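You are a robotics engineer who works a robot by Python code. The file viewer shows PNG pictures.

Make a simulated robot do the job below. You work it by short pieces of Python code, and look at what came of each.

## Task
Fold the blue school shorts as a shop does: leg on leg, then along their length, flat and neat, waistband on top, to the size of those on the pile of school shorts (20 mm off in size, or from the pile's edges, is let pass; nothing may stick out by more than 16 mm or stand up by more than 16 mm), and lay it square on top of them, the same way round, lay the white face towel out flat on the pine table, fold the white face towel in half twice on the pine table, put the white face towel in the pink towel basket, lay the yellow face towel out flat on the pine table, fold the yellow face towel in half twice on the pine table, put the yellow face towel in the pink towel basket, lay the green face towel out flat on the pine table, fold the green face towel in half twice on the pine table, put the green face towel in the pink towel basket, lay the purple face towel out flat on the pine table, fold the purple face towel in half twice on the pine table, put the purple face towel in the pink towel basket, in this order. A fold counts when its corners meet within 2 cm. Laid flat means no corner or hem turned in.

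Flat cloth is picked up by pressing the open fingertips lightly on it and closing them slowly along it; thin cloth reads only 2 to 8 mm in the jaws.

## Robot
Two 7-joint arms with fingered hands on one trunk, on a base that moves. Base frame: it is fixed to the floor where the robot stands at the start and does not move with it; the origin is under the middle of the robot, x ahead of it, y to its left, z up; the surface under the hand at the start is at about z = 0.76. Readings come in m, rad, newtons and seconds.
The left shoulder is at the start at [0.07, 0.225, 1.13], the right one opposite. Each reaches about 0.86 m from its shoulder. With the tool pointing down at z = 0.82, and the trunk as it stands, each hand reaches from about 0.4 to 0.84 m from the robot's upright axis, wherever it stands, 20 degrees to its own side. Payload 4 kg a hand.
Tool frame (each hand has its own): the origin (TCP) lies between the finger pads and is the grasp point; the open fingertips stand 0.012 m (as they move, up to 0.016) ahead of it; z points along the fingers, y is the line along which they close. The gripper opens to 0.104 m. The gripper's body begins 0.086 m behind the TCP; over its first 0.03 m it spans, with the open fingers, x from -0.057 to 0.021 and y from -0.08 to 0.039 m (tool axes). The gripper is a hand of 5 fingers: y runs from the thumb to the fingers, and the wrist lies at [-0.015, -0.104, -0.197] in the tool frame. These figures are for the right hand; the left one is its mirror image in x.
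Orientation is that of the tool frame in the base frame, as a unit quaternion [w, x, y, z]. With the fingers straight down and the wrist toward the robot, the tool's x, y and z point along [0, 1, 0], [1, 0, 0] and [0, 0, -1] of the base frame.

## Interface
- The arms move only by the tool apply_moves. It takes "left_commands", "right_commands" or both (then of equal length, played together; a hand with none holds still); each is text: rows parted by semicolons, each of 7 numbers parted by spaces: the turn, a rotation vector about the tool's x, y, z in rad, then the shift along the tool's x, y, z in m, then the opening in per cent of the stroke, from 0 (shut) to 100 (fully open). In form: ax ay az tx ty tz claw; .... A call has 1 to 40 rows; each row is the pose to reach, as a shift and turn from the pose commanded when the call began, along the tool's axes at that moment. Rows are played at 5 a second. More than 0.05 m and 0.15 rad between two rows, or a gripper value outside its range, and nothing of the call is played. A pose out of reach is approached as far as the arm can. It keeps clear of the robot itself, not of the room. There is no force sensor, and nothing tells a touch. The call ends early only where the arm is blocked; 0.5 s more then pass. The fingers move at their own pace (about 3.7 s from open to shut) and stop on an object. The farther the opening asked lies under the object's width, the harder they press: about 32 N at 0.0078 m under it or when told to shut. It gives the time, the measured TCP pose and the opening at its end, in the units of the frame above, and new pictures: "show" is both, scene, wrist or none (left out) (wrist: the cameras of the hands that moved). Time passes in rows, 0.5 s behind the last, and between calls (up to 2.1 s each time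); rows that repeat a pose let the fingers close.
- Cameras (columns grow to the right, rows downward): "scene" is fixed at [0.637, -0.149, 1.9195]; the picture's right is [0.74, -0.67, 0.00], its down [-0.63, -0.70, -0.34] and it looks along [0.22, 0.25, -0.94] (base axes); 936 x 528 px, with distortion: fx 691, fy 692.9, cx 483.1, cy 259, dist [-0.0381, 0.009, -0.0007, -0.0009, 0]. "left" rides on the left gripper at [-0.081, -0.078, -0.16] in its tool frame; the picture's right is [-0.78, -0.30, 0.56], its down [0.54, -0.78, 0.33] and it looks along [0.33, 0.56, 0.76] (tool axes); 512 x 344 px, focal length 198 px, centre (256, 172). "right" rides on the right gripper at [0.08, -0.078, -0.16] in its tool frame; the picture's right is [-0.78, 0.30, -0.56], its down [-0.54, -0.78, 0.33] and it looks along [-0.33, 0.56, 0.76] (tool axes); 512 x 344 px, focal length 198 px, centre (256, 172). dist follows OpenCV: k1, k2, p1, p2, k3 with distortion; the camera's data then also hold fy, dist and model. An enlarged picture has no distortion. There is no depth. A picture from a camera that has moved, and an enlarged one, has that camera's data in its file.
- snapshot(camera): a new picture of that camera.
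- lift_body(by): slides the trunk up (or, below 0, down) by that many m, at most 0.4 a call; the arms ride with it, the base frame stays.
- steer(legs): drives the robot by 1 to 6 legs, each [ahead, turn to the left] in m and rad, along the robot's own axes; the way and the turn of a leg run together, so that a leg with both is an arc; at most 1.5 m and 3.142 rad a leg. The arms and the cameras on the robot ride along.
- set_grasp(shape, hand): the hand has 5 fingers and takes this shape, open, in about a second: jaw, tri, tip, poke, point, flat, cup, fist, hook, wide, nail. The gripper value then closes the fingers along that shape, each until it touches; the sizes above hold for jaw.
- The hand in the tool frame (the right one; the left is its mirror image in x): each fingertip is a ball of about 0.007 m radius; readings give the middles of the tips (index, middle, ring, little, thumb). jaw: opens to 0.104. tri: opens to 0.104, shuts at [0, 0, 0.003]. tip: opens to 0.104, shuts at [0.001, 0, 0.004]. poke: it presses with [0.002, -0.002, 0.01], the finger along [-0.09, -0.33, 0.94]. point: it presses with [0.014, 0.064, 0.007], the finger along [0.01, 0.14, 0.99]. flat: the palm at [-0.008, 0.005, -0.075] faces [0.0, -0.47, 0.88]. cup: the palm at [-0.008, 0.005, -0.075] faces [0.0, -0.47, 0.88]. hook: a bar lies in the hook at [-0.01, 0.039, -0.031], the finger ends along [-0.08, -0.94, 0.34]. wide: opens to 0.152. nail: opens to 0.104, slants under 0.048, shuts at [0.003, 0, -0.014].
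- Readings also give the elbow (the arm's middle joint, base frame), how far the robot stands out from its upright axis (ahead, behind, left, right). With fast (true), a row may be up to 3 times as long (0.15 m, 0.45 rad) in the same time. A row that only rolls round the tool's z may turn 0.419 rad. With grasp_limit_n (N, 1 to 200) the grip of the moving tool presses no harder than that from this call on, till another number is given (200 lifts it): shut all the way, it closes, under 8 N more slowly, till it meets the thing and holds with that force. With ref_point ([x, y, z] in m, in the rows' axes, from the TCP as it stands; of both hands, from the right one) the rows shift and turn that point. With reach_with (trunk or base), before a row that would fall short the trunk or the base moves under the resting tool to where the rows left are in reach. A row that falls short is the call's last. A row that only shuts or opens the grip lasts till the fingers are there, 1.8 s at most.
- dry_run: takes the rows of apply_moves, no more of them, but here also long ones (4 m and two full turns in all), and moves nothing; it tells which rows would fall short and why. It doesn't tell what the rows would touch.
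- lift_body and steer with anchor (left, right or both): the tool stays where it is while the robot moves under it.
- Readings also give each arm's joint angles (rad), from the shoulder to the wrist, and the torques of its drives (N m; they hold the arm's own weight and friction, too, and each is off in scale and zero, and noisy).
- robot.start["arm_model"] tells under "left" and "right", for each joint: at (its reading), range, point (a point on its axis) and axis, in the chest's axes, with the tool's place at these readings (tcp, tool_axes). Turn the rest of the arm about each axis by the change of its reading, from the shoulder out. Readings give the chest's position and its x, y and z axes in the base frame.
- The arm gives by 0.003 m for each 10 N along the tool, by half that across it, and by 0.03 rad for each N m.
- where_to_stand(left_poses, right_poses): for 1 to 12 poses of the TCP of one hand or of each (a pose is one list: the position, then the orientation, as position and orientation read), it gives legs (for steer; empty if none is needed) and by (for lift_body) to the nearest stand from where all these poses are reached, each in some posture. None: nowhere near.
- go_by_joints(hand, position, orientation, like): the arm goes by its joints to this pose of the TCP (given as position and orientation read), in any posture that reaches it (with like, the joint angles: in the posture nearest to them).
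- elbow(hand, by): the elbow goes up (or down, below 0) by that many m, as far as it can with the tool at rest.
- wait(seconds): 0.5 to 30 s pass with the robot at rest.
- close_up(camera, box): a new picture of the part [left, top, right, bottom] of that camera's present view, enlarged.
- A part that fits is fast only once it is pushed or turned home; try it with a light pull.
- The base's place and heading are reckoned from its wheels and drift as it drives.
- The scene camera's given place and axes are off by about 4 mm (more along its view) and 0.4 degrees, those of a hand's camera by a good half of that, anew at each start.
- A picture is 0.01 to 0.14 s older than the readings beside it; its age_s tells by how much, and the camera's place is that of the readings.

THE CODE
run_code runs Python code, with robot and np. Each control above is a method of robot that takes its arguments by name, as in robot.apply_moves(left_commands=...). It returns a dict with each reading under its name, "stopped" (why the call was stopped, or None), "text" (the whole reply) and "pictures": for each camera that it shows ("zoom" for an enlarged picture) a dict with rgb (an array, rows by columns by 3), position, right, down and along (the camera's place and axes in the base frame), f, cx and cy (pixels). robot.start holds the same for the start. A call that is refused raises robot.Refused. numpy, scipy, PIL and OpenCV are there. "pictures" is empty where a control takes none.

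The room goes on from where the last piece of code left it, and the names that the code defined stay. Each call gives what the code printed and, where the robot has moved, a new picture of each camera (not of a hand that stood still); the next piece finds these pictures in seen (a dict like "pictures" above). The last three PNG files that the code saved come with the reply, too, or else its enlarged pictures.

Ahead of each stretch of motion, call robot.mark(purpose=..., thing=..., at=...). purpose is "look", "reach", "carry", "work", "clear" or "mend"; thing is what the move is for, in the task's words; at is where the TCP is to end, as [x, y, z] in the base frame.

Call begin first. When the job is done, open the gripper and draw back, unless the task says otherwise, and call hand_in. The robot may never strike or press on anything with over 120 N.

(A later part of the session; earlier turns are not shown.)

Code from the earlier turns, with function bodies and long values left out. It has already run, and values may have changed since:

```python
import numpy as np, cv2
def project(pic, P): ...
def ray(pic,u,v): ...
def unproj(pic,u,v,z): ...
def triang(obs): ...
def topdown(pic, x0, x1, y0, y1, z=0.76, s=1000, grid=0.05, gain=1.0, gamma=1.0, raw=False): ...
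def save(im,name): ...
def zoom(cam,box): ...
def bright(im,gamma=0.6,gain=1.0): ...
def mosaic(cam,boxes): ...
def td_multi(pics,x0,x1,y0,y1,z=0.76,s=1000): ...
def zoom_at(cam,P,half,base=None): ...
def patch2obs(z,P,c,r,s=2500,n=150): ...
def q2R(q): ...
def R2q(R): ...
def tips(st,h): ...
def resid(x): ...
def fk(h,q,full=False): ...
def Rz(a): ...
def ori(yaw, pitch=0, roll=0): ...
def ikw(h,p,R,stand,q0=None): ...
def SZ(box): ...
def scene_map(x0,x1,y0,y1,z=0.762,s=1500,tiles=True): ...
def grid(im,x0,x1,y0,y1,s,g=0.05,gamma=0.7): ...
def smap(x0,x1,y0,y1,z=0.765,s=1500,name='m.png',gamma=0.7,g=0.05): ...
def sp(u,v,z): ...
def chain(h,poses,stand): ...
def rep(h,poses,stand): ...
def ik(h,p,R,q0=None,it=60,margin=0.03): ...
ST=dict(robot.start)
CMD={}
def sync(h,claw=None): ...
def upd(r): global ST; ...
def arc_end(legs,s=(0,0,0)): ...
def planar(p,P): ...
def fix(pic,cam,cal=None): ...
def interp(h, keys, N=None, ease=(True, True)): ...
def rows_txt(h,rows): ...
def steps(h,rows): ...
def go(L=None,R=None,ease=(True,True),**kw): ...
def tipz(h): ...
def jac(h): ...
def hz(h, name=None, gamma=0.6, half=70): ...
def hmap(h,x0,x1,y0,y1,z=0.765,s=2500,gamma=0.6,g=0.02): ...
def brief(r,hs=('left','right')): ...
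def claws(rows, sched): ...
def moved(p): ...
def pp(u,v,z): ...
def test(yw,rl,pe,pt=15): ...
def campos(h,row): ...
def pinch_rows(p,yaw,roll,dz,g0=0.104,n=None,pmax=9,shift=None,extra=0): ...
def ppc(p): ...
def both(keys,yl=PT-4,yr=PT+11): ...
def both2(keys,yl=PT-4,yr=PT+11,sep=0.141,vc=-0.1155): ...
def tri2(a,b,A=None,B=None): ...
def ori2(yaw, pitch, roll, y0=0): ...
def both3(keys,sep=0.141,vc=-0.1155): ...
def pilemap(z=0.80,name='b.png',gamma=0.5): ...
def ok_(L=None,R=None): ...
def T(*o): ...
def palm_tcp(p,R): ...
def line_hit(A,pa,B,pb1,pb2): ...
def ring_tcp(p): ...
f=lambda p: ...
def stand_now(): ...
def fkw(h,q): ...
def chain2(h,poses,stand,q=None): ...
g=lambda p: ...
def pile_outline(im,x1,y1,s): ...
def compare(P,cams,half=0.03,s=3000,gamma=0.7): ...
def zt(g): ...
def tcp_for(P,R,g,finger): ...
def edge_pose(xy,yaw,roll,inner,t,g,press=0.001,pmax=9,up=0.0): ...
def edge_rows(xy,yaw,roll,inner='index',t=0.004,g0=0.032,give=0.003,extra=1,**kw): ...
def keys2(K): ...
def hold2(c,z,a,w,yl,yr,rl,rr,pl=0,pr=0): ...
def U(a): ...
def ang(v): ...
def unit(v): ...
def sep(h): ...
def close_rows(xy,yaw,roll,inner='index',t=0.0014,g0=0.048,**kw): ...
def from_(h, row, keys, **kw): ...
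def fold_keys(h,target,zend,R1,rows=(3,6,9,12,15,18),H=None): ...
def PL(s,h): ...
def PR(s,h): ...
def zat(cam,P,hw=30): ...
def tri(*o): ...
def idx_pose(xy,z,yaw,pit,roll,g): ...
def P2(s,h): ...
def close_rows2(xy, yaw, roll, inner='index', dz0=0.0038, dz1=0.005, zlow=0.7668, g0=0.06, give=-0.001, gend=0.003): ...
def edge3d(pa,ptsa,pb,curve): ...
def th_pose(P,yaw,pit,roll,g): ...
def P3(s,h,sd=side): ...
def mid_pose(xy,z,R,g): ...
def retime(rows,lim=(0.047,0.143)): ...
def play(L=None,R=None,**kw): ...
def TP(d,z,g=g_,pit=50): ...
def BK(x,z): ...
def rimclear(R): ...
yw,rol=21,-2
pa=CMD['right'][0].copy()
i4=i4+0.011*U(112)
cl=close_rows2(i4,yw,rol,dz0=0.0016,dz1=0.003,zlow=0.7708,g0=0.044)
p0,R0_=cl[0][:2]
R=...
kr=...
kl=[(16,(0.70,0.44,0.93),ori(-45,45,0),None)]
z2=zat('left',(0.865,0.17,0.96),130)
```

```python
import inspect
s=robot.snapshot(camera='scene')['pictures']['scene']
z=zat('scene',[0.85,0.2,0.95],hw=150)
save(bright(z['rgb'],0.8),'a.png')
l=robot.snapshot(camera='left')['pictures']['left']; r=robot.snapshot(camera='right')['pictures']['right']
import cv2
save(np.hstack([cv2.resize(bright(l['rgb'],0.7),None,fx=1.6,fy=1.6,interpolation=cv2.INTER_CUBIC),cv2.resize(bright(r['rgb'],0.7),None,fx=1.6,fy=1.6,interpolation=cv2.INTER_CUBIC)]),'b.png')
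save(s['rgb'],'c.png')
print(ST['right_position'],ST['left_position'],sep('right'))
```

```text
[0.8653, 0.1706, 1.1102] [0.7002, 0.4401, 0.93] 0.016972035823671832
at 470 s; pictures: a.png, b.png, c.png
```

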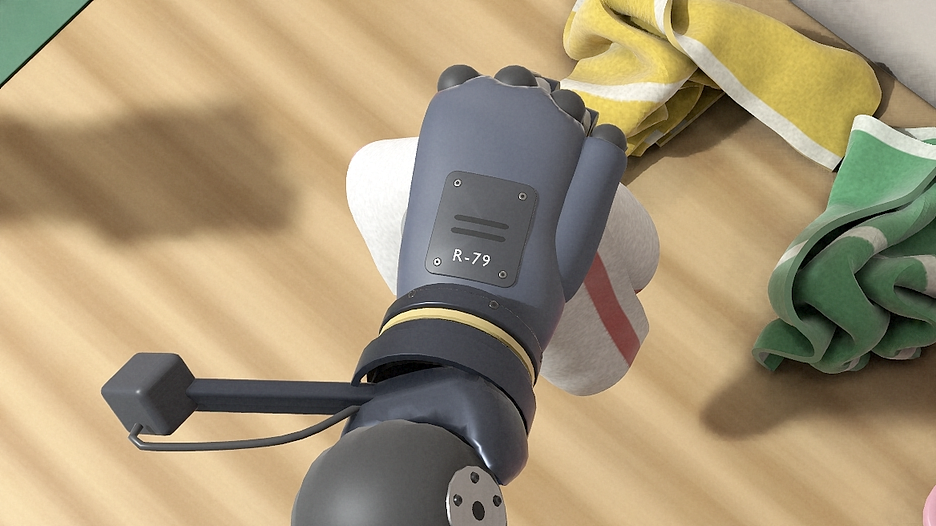

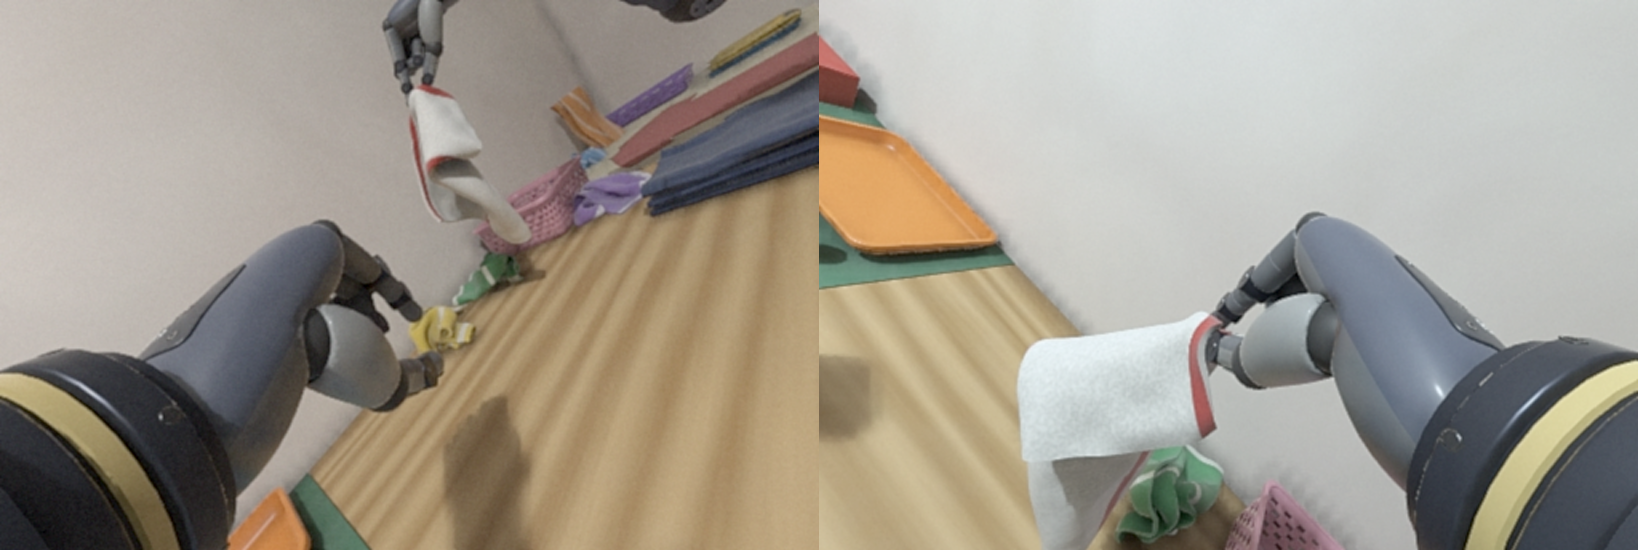

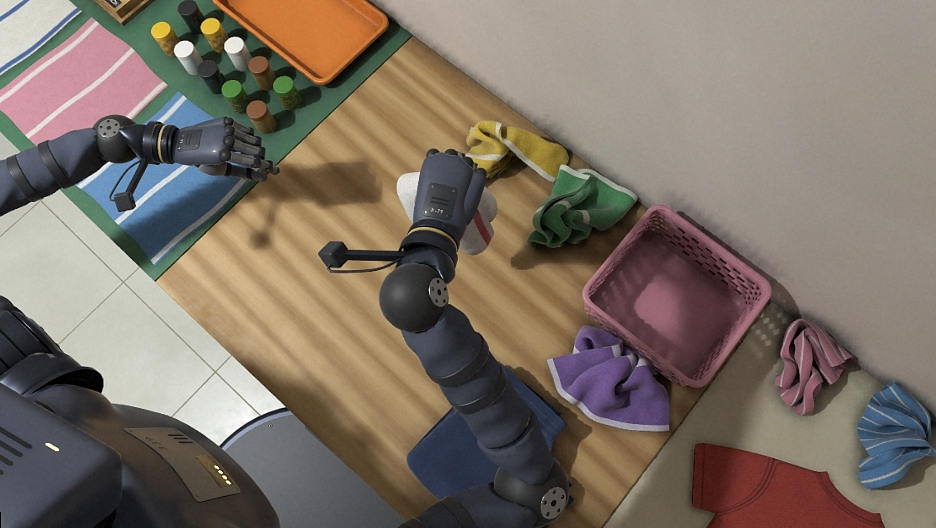

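```python
zl=fix(zoom('left',[200,35,390,165]),'left'); save(bright(zl['rgb'],0.8),'a.png')
zl2=fix(zoom('left',[230,40,320,100]),'left'); save(bright(zl2['rgb'],0.8),'b.png')
zr=fix(zoom('right',[90,170,350,344]),'right'); save(bright(zr['rgb'],0.9),'c.png')
print(zl['rgb'].shape, zr['rgb'].shape)
```

```text
(344, 512, 3) (344, 512, 3)
at 470 s; pictures: a.png, b.png, c.png
```

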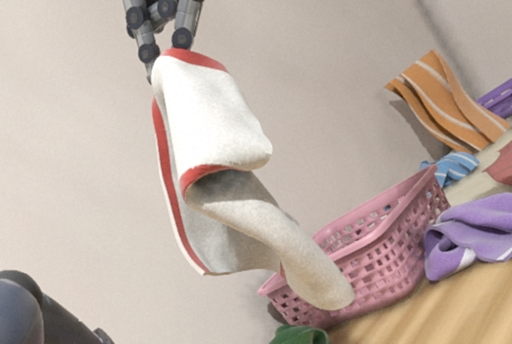

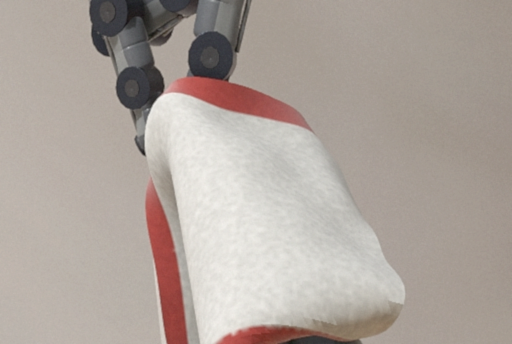

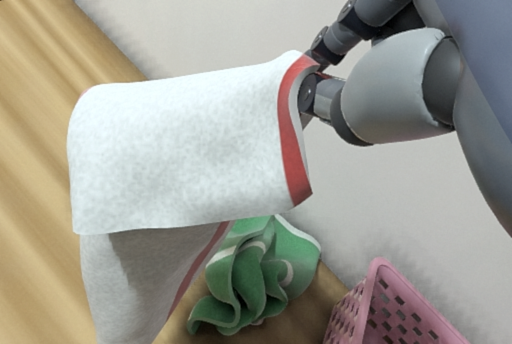

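```python
robot.mark(purpose='mend',thing='white face towel',at=[0.87,0.115,0.82])
Rr=interp('right',[(5,(0.80,0.25,1.085),ori(65,22,-5),None),(10,(0.765,0.285,1.03),ori(88,10,-10),None)])
print(ok_(None,Rr))
r=play(None,Rr)
zl=zat('left',[0.75,0.29,0.92],hw=150); save(bright(zl['rgb'],0.8),'a.png')
z=zat('scene',[0.76,0.28,0.9],hw=150); save(bright(z['rgb'],0.8),'b.png')
```

```text
ok
t 472.7 stopped: None chest z 1.1292 
   right [0.7654 0.2855 1.0299] err [ 0.4  0.5 -0.1] rot 0.004 gap 0.0000 q [ 1.25  0.16 -0.93  1.67  1.19 -1.33 -0.15]
at 474 s; pictures: scene, right, a.png, b.png
```

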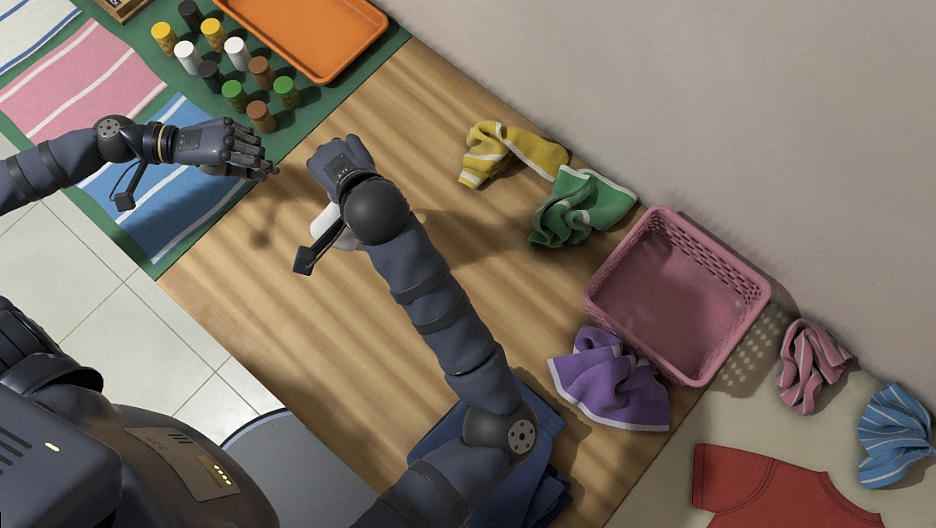

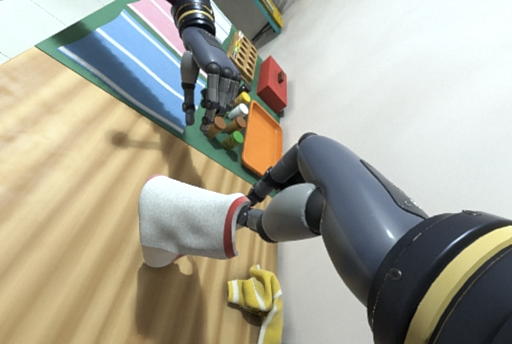

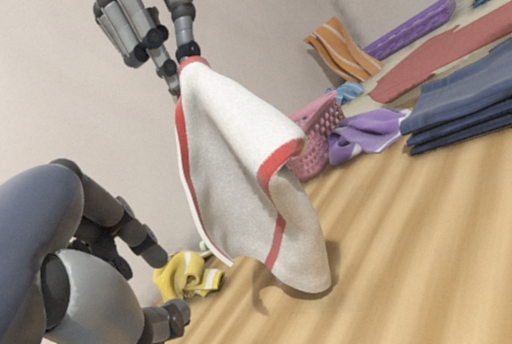

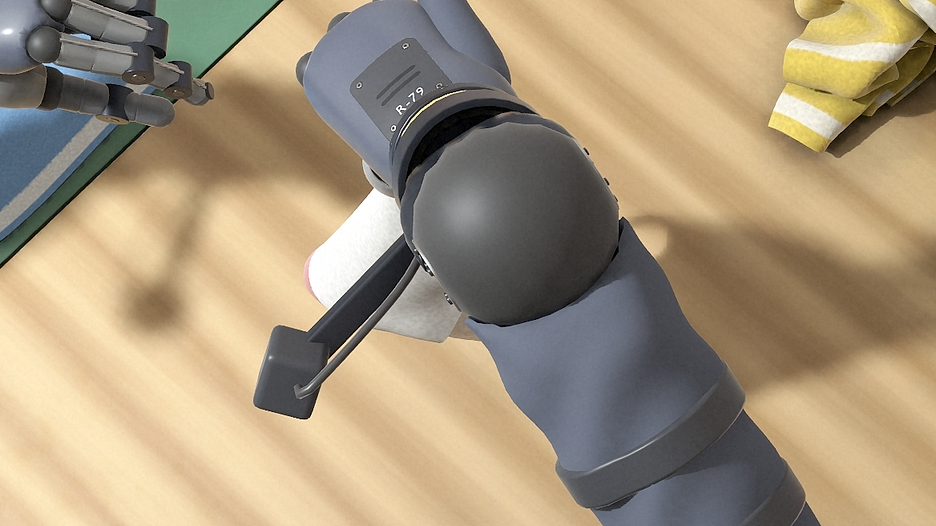

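```python
Rr=interp('right',[(3,(0.768,0.28,0.99),ori(88,10,-10),None),(7,(0.80,0.225,0.925),ori(88,6,-8),None),(11,(0.84,0.16,0.86),ori(88,2,-5),None),(15,(0.872,0.105,0.825),ori(88,0,0),None)])
print(ok_(None,Rr))
r=play(None,Rr)
zl=zat('left',[0.80,0.2,0.8],hw=110); save(bright(zl['rgb'],0.8),'a.png')
z=zat('scene',[0.80,0.2,0.78],hw=130); save(bright(z['rgb'],0.8),'b.png')
```

```text
ok
t 478.1 stopped: None chest z 1.1285 
   right [0.8721 0.105  0.8245] err [ 0.1  0.  -0.5] rot 0.006 gap 0.0000 q [ 1.    0.46 -0.94  1.34  1.41 -1.27 -0.74]
at 478 s; pictures: scene, right, a.png, b.png
```

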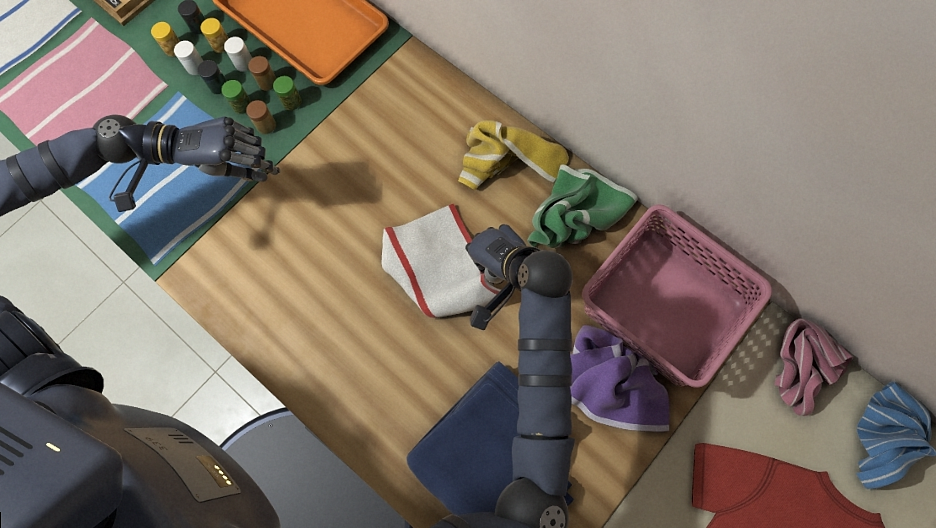

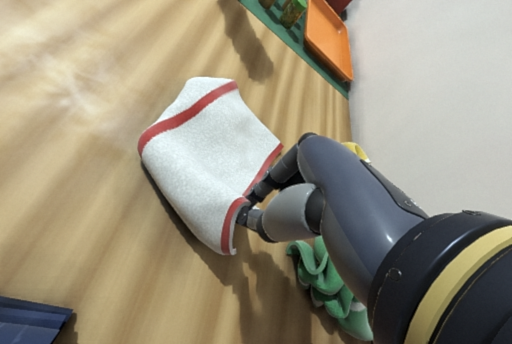

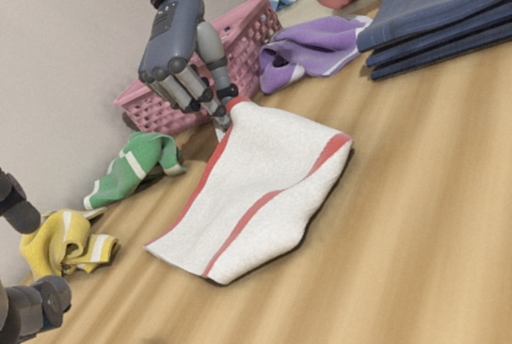

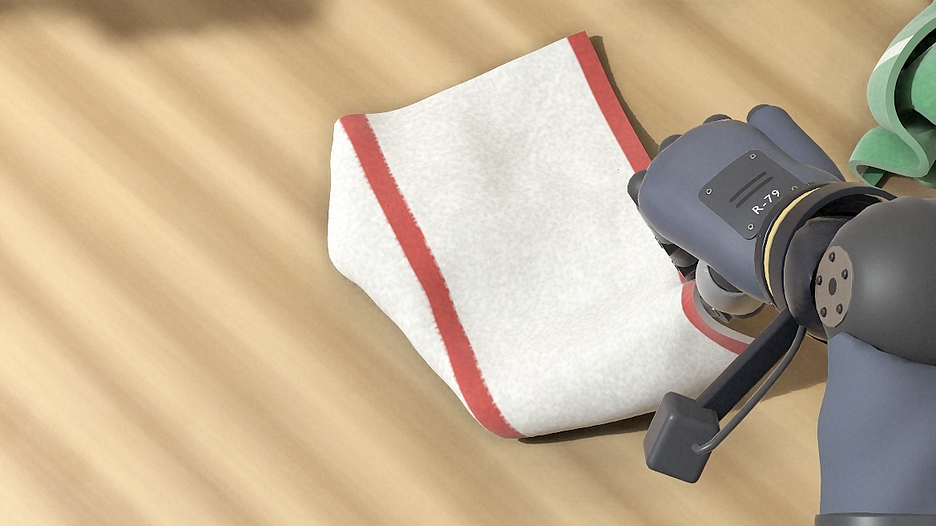

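```python
smap(0.68,1.0,0.02,0.42,z=0.765,s=2200,name='a.png',g=0.05)
B=unproj(z,586,31,0.767); B2=unproj(z,568,37,0.767); H2=unproj(z,648,160,0.78); S2=unproj(z,370,113,0.772)
print(B,B2,H2,S2)
for yaw in (-113,-100,-90,-80,-10,0):
    for roll in (0,15,-15):
        rows=interp('left',[(8,(0.84,0.30,0.85),ori(yaw,0,roll),46),(14,(0.875,0.26,0.772),ori(yaw,0,roll),46)])
        print(yaw,roll,ok_(rows,None)[:200])
```

```text
map: x=1.000-row/2200  y=0.420-col/2200
[0.9266 0.2594 0.767 ] [0.9177 0.263  0.767 ] [0.9004 0.1823 0.78  ] [0.8161 0.2963 0.772 ]
-113 0 ok
-113 15 ok
-113 -15 left hand would fall short: row 9.. (row 9: joint 4 at its end (1 is at the shoulder); short by 0.011 m and 0.0 rad; no clear posture reaches the last
-100 0 ok
-100 15 ok
-100 -15 left hand would fall short: row 11.. (row 11: the arm is stretched; short by 0.02 m and 0.0 rad; no clear posture reaches the last pose from here; it 
-90 0 ok
-90 15 ok
-90 -15 left hand would fall short: row 12.. (row 12: joint 4 at its end (1 is at the shoulder); short by 0.005 m and 0.0 rad; the last pose is in reach with 
-80 0 ok
-80 15 ok
-80 -15 ok
-10 0 ok
-10 15 ok
-10 -15 ok
0 0 ok
0 15 ok
0 -15 ok
at 478 s; pictures: scene, a.png
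```

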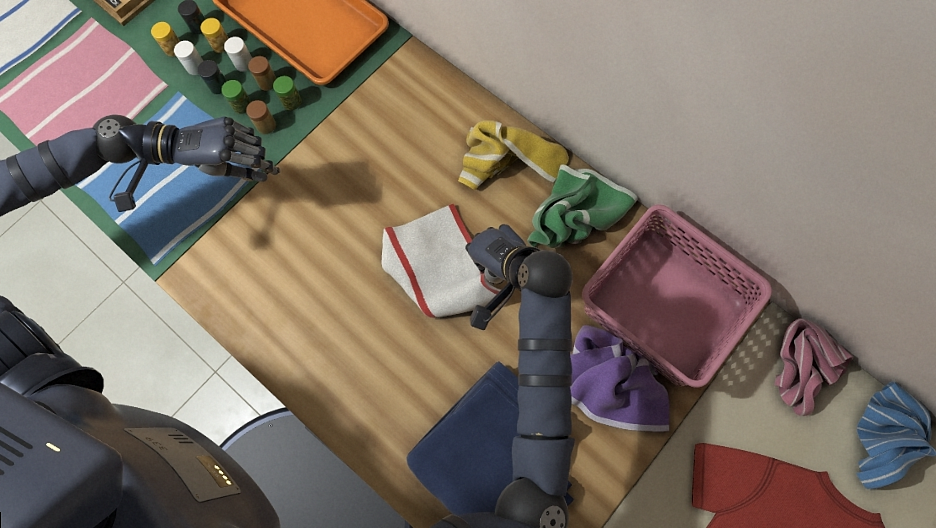

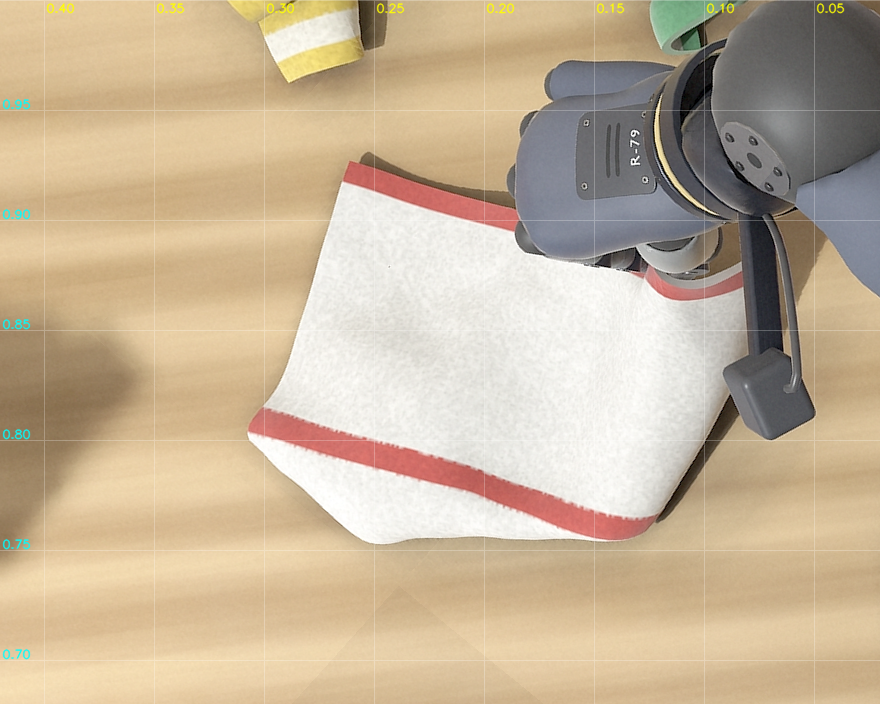

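```python
robot.mark(purpose='mend',thing='white face towel',at=[0.9,0.24,0.772])
Rr=interp('right',[(3,(0.872,0.105,0.826),None,None),(6,(0.868,0.095,0.86),ori(88,3,0),None),(11,(0.80,-0.01,0.93),ori(80,10,0),None),(15,(0.74,-0.06,0.95),ori(75,12,0),None)])
Rr=claws(Rr,{0:46})
L=interp('left',[(4,(0.71,0.43,0.92),ori(-55,35,3),46),(10,(0.82,0.34,0.88),ori(-95,10,12),46),(15,(0.885,0.26,0.83),ori(-112,2,15),46)])
L=claws(L,{0:46})
print(ok_(L,Rr))
r=play(L,Rr)
smap(0.68,1.0,0.0,0.40,z=0.765,s=2200,name='a.png',g=0.05)
save(hz('left',half=90),'b.png')
```

```text
ok
t 481.8 stopped: None chest z 1.1294 
   left [0.8849 0.2597 0.8301] err [-0.1 -0.3  0.1] rot 0.004 gap 0.0471 q [ 1.14  0.29 -0.94  0.89  1.65 -1.5  -1.76]
   right [ 0.7402 -0.0595  0.9499] err [ 0.2  0.5 -0.1] rot 0.006 gap 0.0481 q [ 0.6   1.27 -0.5   2.13  1.81 -1.04 -0.52]
map: x=1.000-row/2200  y=0.400-col/2200
at 482 s; pictures: scene, right, left, a.png, b.png
```

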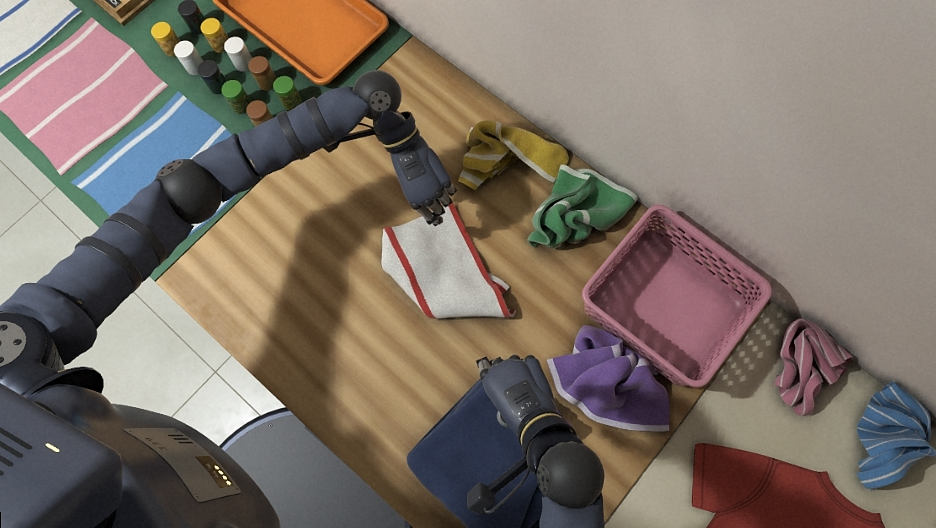

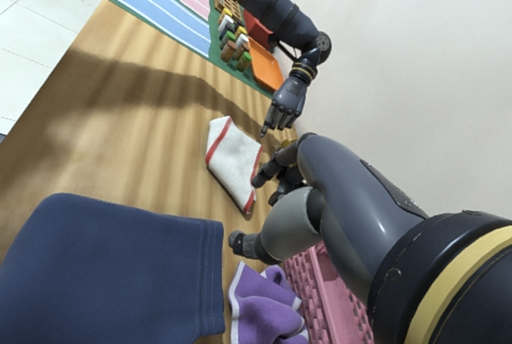

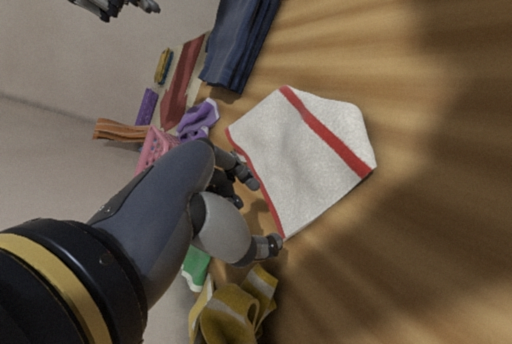

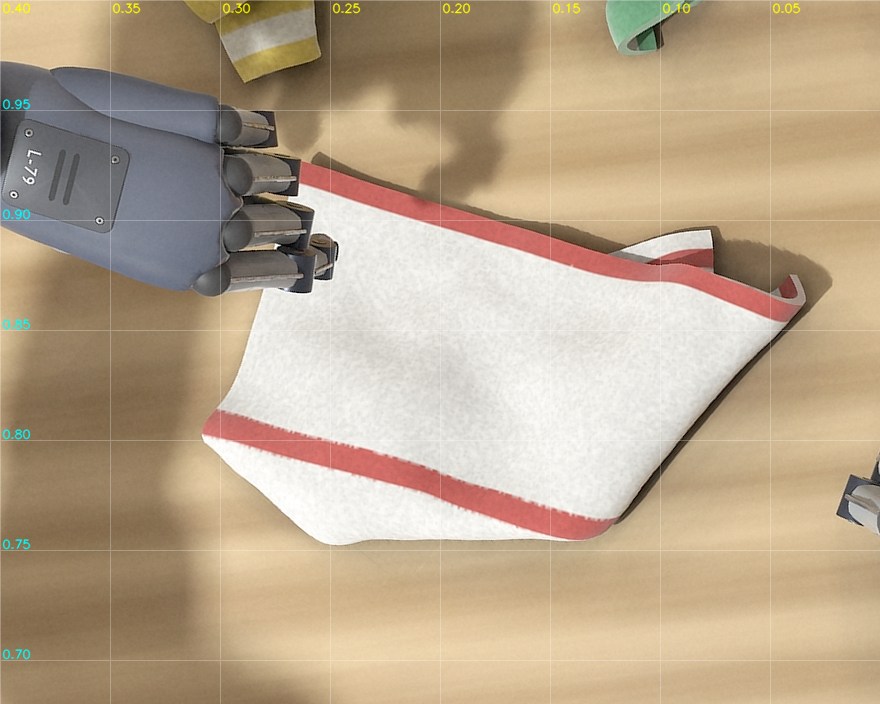

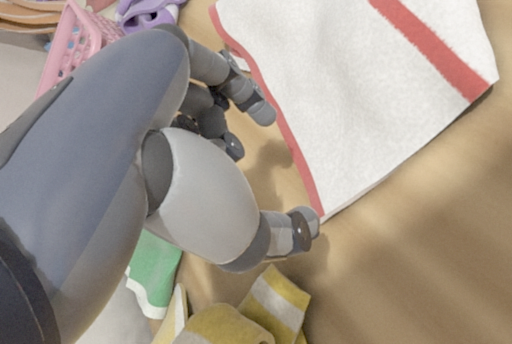

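```python
a=zat('left',[0.90,0.265,0.77],hw=50); b=zat('right',[0.87,0.06,0.775],hw=35); c=zat('scene',[0.87,0.07,0.77],hw=40); d=zat('right',[0.85,0.15,0.77],hw=80)
save(np.vstack([np.hstack([bright(a['rgb'],0.7),bright(b['rgb'],0.8)]),np.hstack([cv2.resize(bright(c['rgb'],0.8),(512,289)),cv2.resize(bright(d['rgb'],0.8),(512,289))])]),'a.png')
```

```text
at 482 s; pictures: a.png
```

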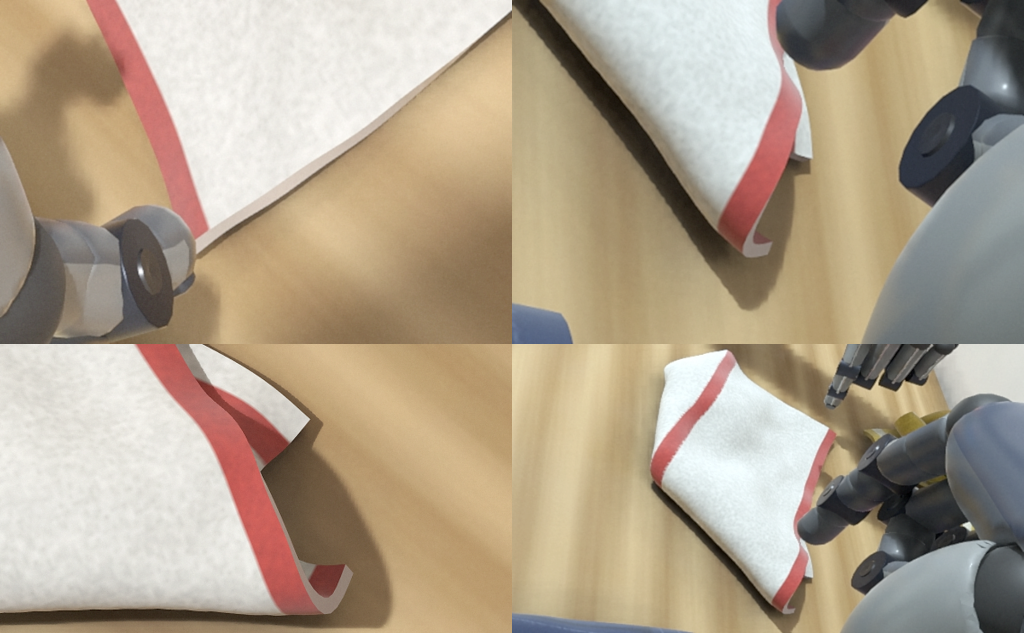

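```python
B=np.array([0.926,0.260]); hd=-106.3
xy=B+0.047*U(hd)+0.018*U(hd-90); yaw=-116; roll=13
p0,R0_=edge_pose(xy,yaw,roll,'index',0.0014,0.048)
L=interp('left',[(4,p0+[0,0,0.016],R0_,46),(7,p0,R0_,46)])
C=close_rows(xy,yaw,roll)
up=from_('left',C[-1],[(4,C[-1][0]+[-0.004,-0.006,0.03],None,0)])
print(ok_(L+C+up,None))
robot.mark(purpose='mend',thing='white face towel',at=list(p0))
r=play(L+C+up,None); print(sep('left'))
save(hz('left',half=90),'b.png')
```

```text
ok
t 486.4 stopped: None chest z 1.1293 
   left [0.8944 0.2217 0.8028] err [-0.1 -0.4 -0.3] rot 0.004 gap 0.0000 q [ 1.18  0.13 -1.    0.66  1.64 -1.5  -1.87]
0.017131841699011816
at 486 s; pictures: scene, left, b.png
```

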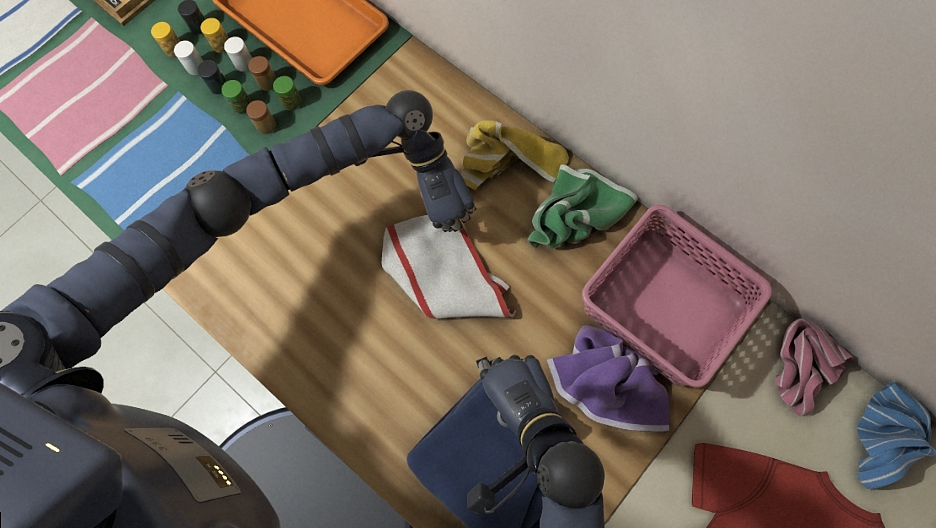

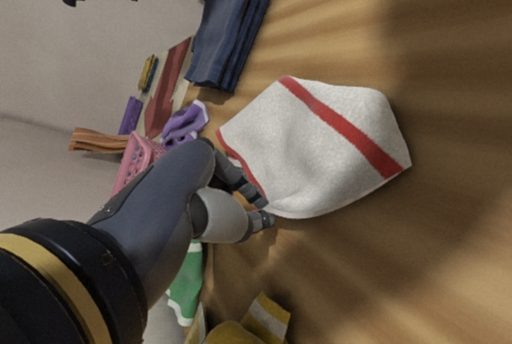

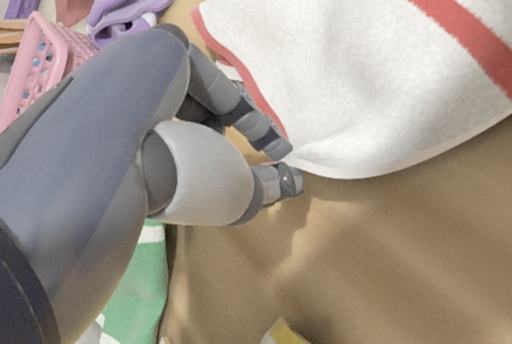

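```python
for pit,roll,yw in ((25,0,-25),(15,0,-25),(25,10,-30),(30,0,-15)):
    L=interp('left',[(5,(0.875,0.205,0.90),ori(-95,5,13),0),(11,(0.86,0.17,1.05),ori(-55,15,8),0),(16,(0.86,0.15,1.15),ori(yw,pit,roll),0)])
    L2=from_('left',L[-1],[(6,(0.82,0.19,1.05),ori(yw,pit-5,0),0),(12,(0.74,0.28,0.92),ori(yw,pit-12,0),0),(18,(0.65,0.37,0.82),ori(yw,0,0),0)])
    print(pit,roll,yw,ok_(L+L2,None))
```

```text
25 0 -25 ok
15 0 -25 ok
25 10 -30 ok
30 0 -15 ok
at 486 s; pictures: scene
```

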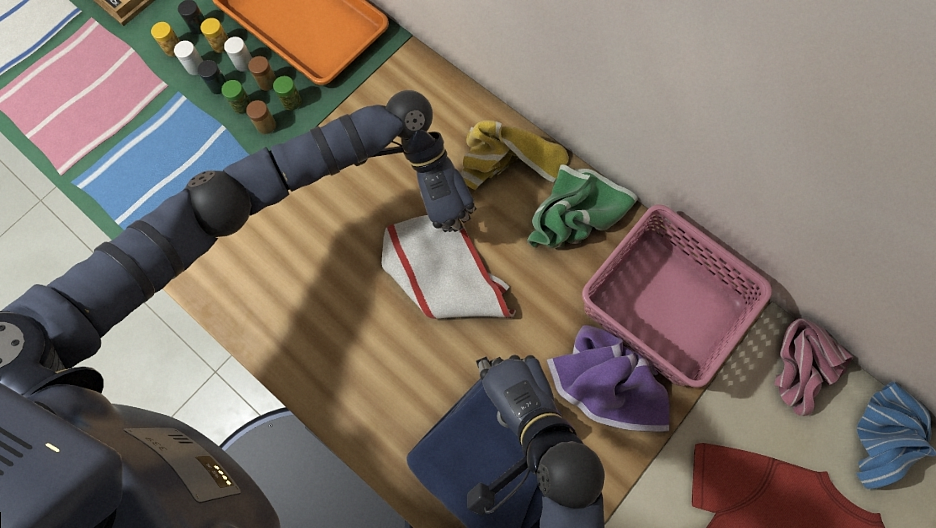

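```python
robot.mark(purpose='mend',thing='white face towel',at=[0.86,0.15,1.15])
L=interp('left',[(5,(0.875,0.205,0.90),ori(-95,5,13),0),(11,(0.86,0.17,1.05),ori(-55,15,8),0),(16,(0.86,0.15,1.15),ori(-25,20,0),0)])
r=play(L,None); print(sep('left'))
z=zat('scene',[0.85,0.15,0.95],hw=130); save(bright(z['rgb'],0.8),'a.png')
p=robot.snapshot(camera='right')['pictures']['right']; save(cv2.resize(p['rgb'],None,fx=1.8,fy=1.8,interpolation=cv2.INTER_CUBIC),'b.png')
```

```text
t 490.1 stopped: None chest z 1.1299 
   left [0.8598 0.1495 1.1502] err [-0.2 -0.5  0.2] rot 0.005 gap 0.0000 q [ 1.48  0.31 -0.9   1.72  0.93 -1.43  0.61]
0.017592327873252024
at 492 s; pictures: scene, left, a.png, b.png
```

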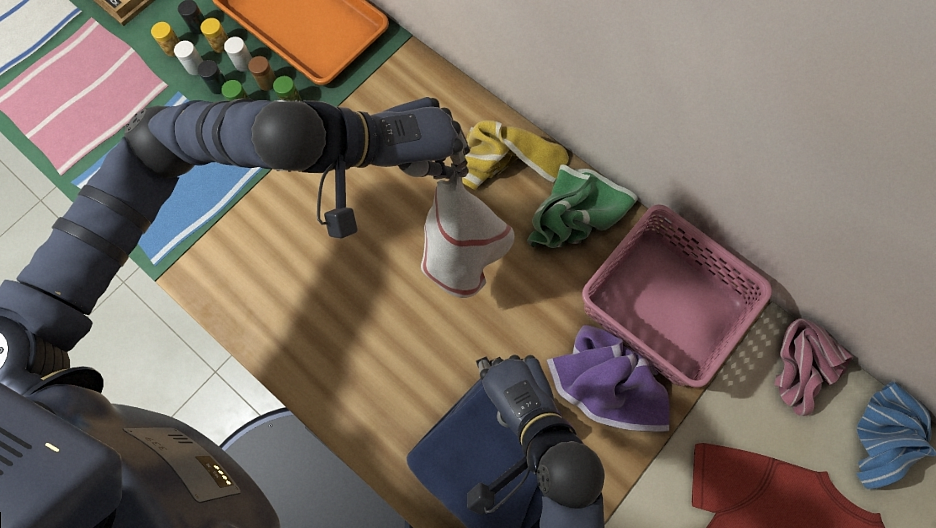

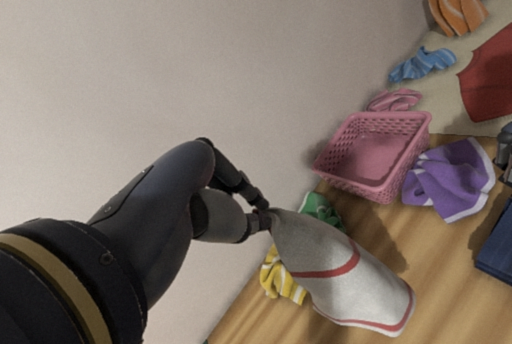

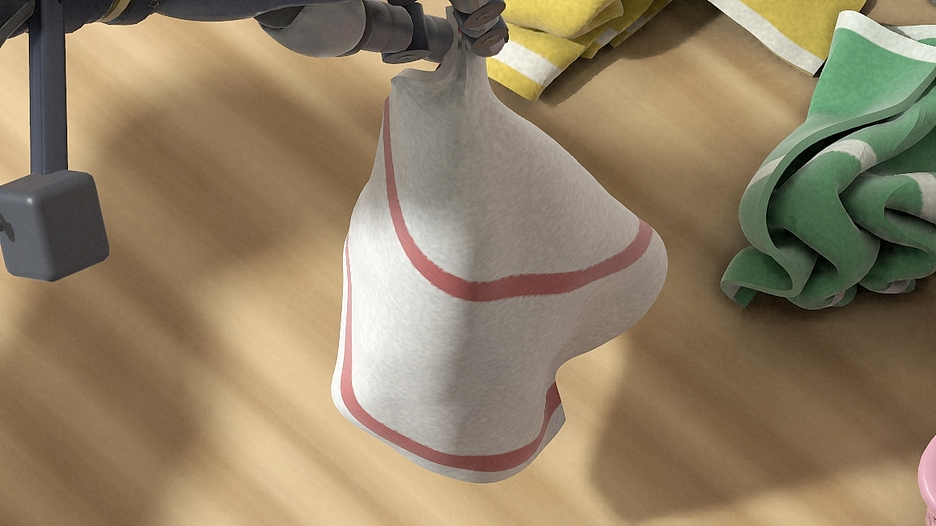

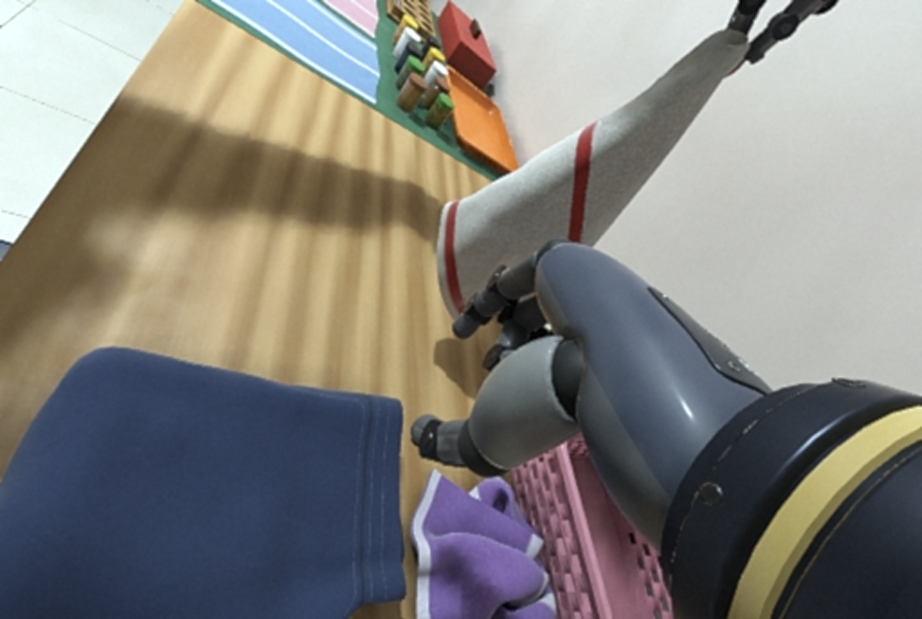

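```python
sc=fix(robot.snapshot(camera='scene')['pictures']['scene'],'scene')
for yw,pit in ((35,15),(25,20),(15,20)):
    L=interp('left',[(6,(0.865,0.13,1.125),ori(yw-15,20,0),0),(11,(0.835,0.165,1.06),ori(yw,pit,0),0),(16,(0.78,0.235,0.97),ori(yw,pit,0),0),(21,(0.72,0.315,0.885),ori(yw,pit,0),0),(25,(0.675,0.375,0.83),ori(yw,pit-5,0),0)])
    print(yw,pit,ok_(L,None))
print([ (j['range']) for j in robot.start['arm_model']['left']['joints']] if 'joints' in robot.start['arm_model']['left'] else robot.start['arm_model']['left'])
```

```text
35 15 ok
25 20 ok
15 20 ok
{'at': [1.36118, 0.73635, -0.63513, 1.85982, 1.03428, -1.95547, 0.71925], 'range': [[-1.15192, 2.96706], [-0.40143, 2.56563], [-2.56563, 2.56563], [0.03491, 2.51327], [-2.86234, 2.86234], [-2.00713, 2.00713], [-3.00197, 3.00197]], 'point': [[0.0698, 0.155, 0.0001], [0.0698, 0.225, 0.0001], [0.1415, 0.2915, -0.0152], [0.3201, 0.4378, -0.0366], [0.3696, 0.3874, 0.0358], [0.4386, 0.2582, 0.1874], [0.4719, 0.2582, 0.1436]], 'axis': [[0.0, -1.0, 0.0], [0.2078, 0.0, 0.9782], [-0.7248, -0.6716, 0.154], [0.4055, -0.5964, -0.6927], [-0.3273, 0.6128, -0.7192], [-0.5263, -0.7504, -0.3998], [-0.6046, -0.0004, 0.7966]], 'slides': [False, False, False, False, False, False, False], 'tcp': [0.5437, 0.2434, -0.0095], 'tool_axes': [[0.002, 1.0, 0.0021], [1.0, -0.0021, 0.0034], [0.0034, 0.0021, -1.0]]}
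at 495 s; pictures: scene
```

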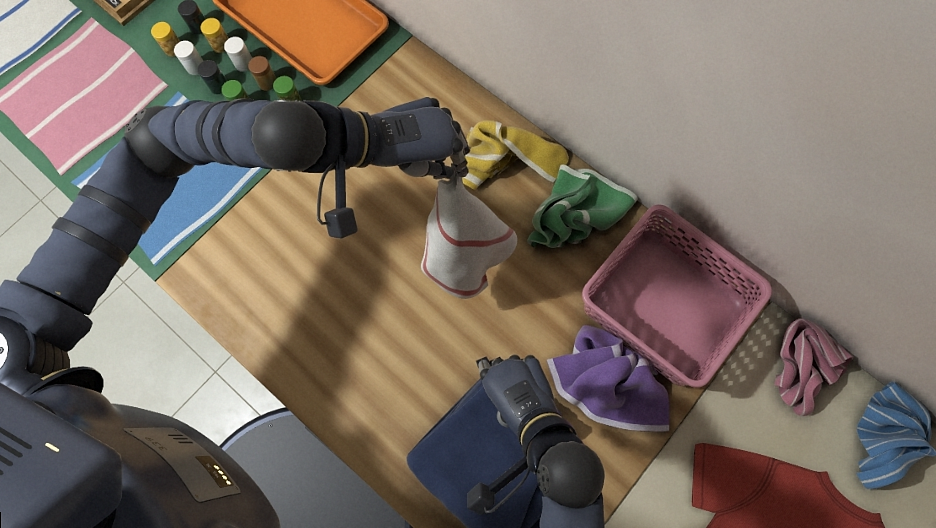

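```python
robot.mark(purpose='mend',thing='white face towel',at=[0.675,0.375,0.83])
L=interp('left',[(7,(0.86,0.135,1.135),ori(25,18,0),0),(12,(0.835,0.165,1.07),ori(33,15,0),0),(17,(0.785,0.23,0.985),ori(33,15,0),0)])
r=play(L,None); print(sep('left'))
z=zat('scene',[0.8,0.17,0.85],hw=130); save(bright(z['rgb'],0.8),'a.png')
p=robot.snapshot(camera='right')['pictures']['right']; save(cv2.resize(p['rgb'],None,fx=1.8,fy=1.8,interpolation=cv2.INTER_CUBIC),'b.png')
```

```text
t 499.6 stopped: None chest z 1.1299 
   left [0.7849 0.23   0.9845] err [-0.1  0.  -0.5] rot 0.003 gap 0.0000 q [ 1.87  0.33 -1.81  2.02  0.97 -1.77  2.06]
0.01790502722701085
at 501 s; pictures: scene, left, a.png, b.png
```

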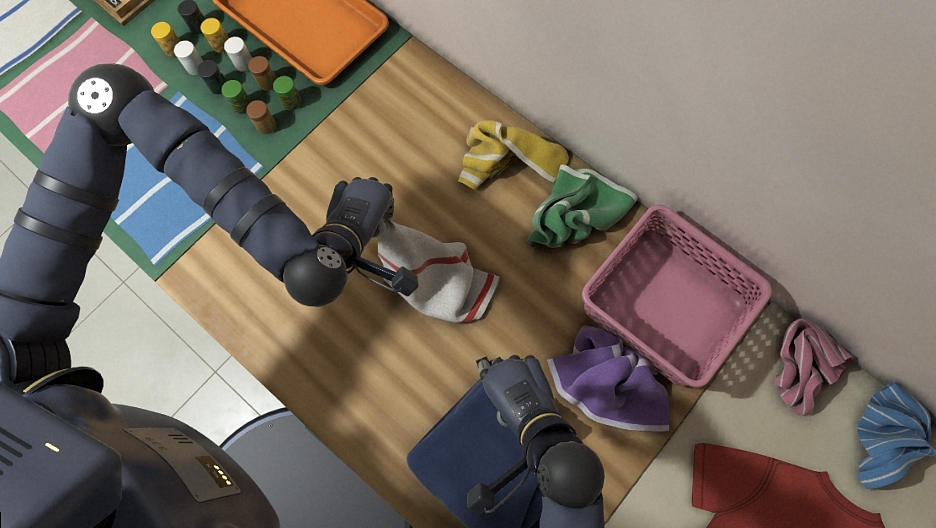

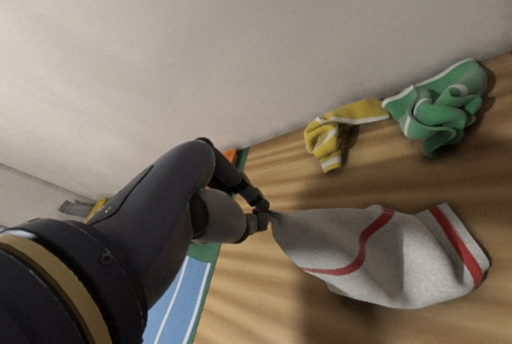

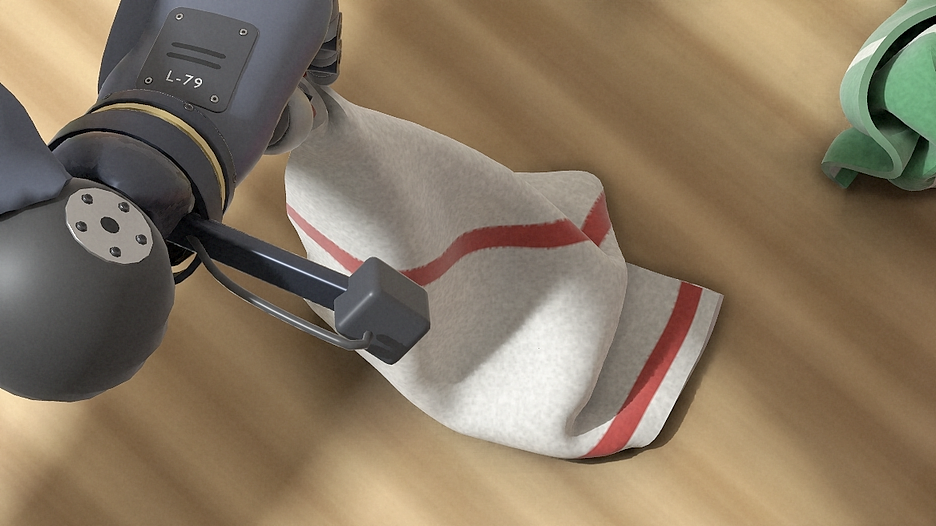

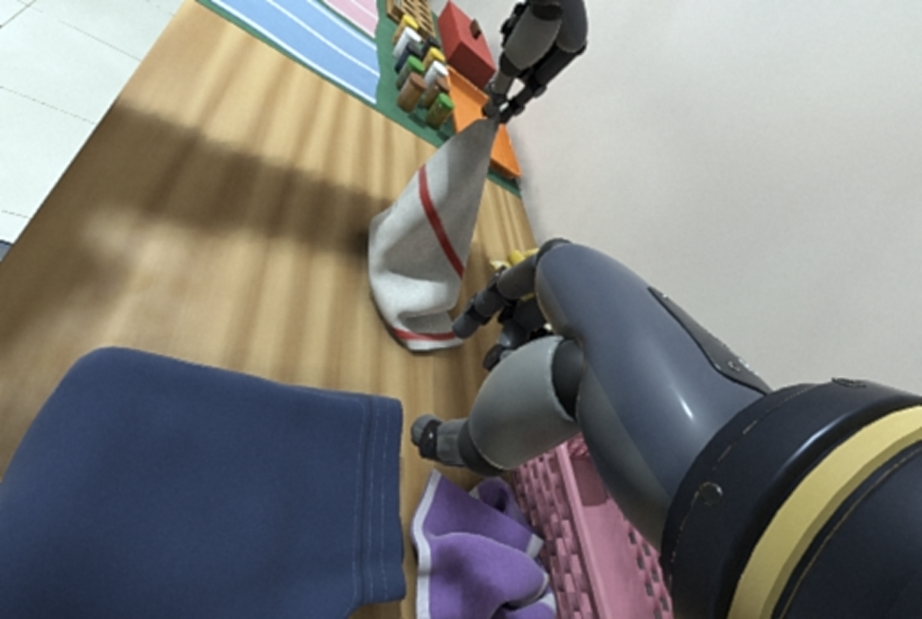

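```python
for yw,pit,rl in ((65,10,0),(75,10,0),(85,5,0),(75,0,-20),(90,0,-20)):
    L=interp('left',[(6,(0.83,0.25,1.08),ori(48,12,rl/2),0),(12,(0.86,0.28,1.16),ori(yw,pit,rl),0)])
    print('L',yw,pit,rl,ok_(L,None)[:200])
for yw,pit,rl in ((75,0,-60),(85,0,-60),(60,0,-60),(75,0,-45),(75,15,-70)):
    Rr=interp('right',[(6,(0.70,0.06,0.94),ori(yw,5,rl/2),40),(12,(0.70,0.24,0.93),ori(yw,pit,rl),40),(16,(0.80,0.23,0.91),ori(yw,pit,rl),40)])
    print('R',yw,pit,rl,ok_(None,Rr)[:200])
```

```text
L 65 10 0 ok
L 75 10 0 ok
L 85 5 0 ok
L 75 0 -20 ok
L 90 0 -20 ok
R 75 0 -60 right hand would fall short: row 5.. (row 5: joint 4 at its end (1 is at the shoulder); short by 0.004 m and 0.017 rad; another posture of the arm rea
R 85 0 -60 ok
R 60 0 -60 right hand would fall short: row 5.. (row 5: joint 4 at its end (1 is at the shoulder); short by 0.025 m and 0.122 rad; another posture of the arm rea
R 75 0 -45 right hand would fall short: row 15.. (row 15: the arm would meet the other arm; short by 0.004 m and 0.0 rad; the last pose is in reach with the trun
R 75 15 -70 right hand would fall short: row 5.. (row 5: joint 4 at its end (1 is at the shoulder); short by 0.016 m and 0.087 rad; another posture of the arm rea
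at 501 s; pictures: scene
```

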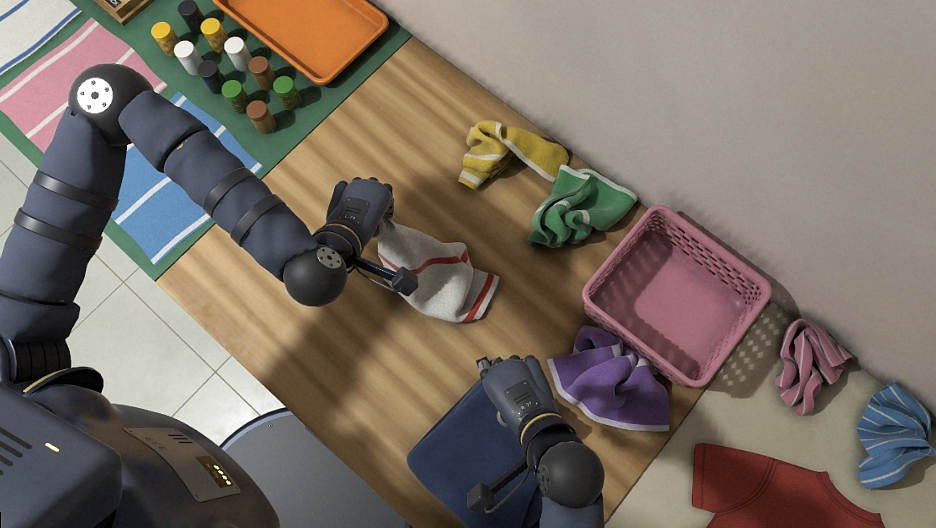

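```python
robot.mark(purpose='mend',thing='white face towel',at=[0.80,0.23,0.91])
L=interp('left',[(6,(0.84,0.25,1.09),ori(55,12,0),0),(13,(0.885,0.28,1.16),ori(88,3,-8),0),(16,None,None,0)])
Rr=interp('right',[(3,None,None,None),(9,(0.73,0.05,0.95),ori(85,5,-22),40),(16,(0.72,0.18,0.93),ori(85,0,-55),40)])
print(ok_(L,Rr))
r=play(L,Rr); print(sep('left'))
z=zat('scene',[0.86,0.26,0.95],hw=110); save(bright(z['rgb'],0.8),'a.png')
p=robot.snapshot(camera='right')['pictures']['right']; save(cv2.resize(p['rgb'],None,fx=1.8,fy=1.8,interpolation=cv2.INTER_CUBIC),'b.png')
```

```text
ok
t 504.8 stopped: None chest z 1.1294 
   left [0.8853 0.2796 1.1594] err [ 0.3 -0.4 -0.6] rot 0.005 gap 0.0000 q [ 2.15 -0.   -1.94  0.91  1.57 -1.95  2.09]
   right [0.7202 0.1797 0.9295] err [ 0.2 -0.3 -0.5] rot 0.005 gap 0.0412 q [ 0.89  0.38 -1.28  2.35  0.08 -1.52 -0.12]
0.016592166826548002
at 506 s; pictures: scene, right, left, a.png, b.png
```

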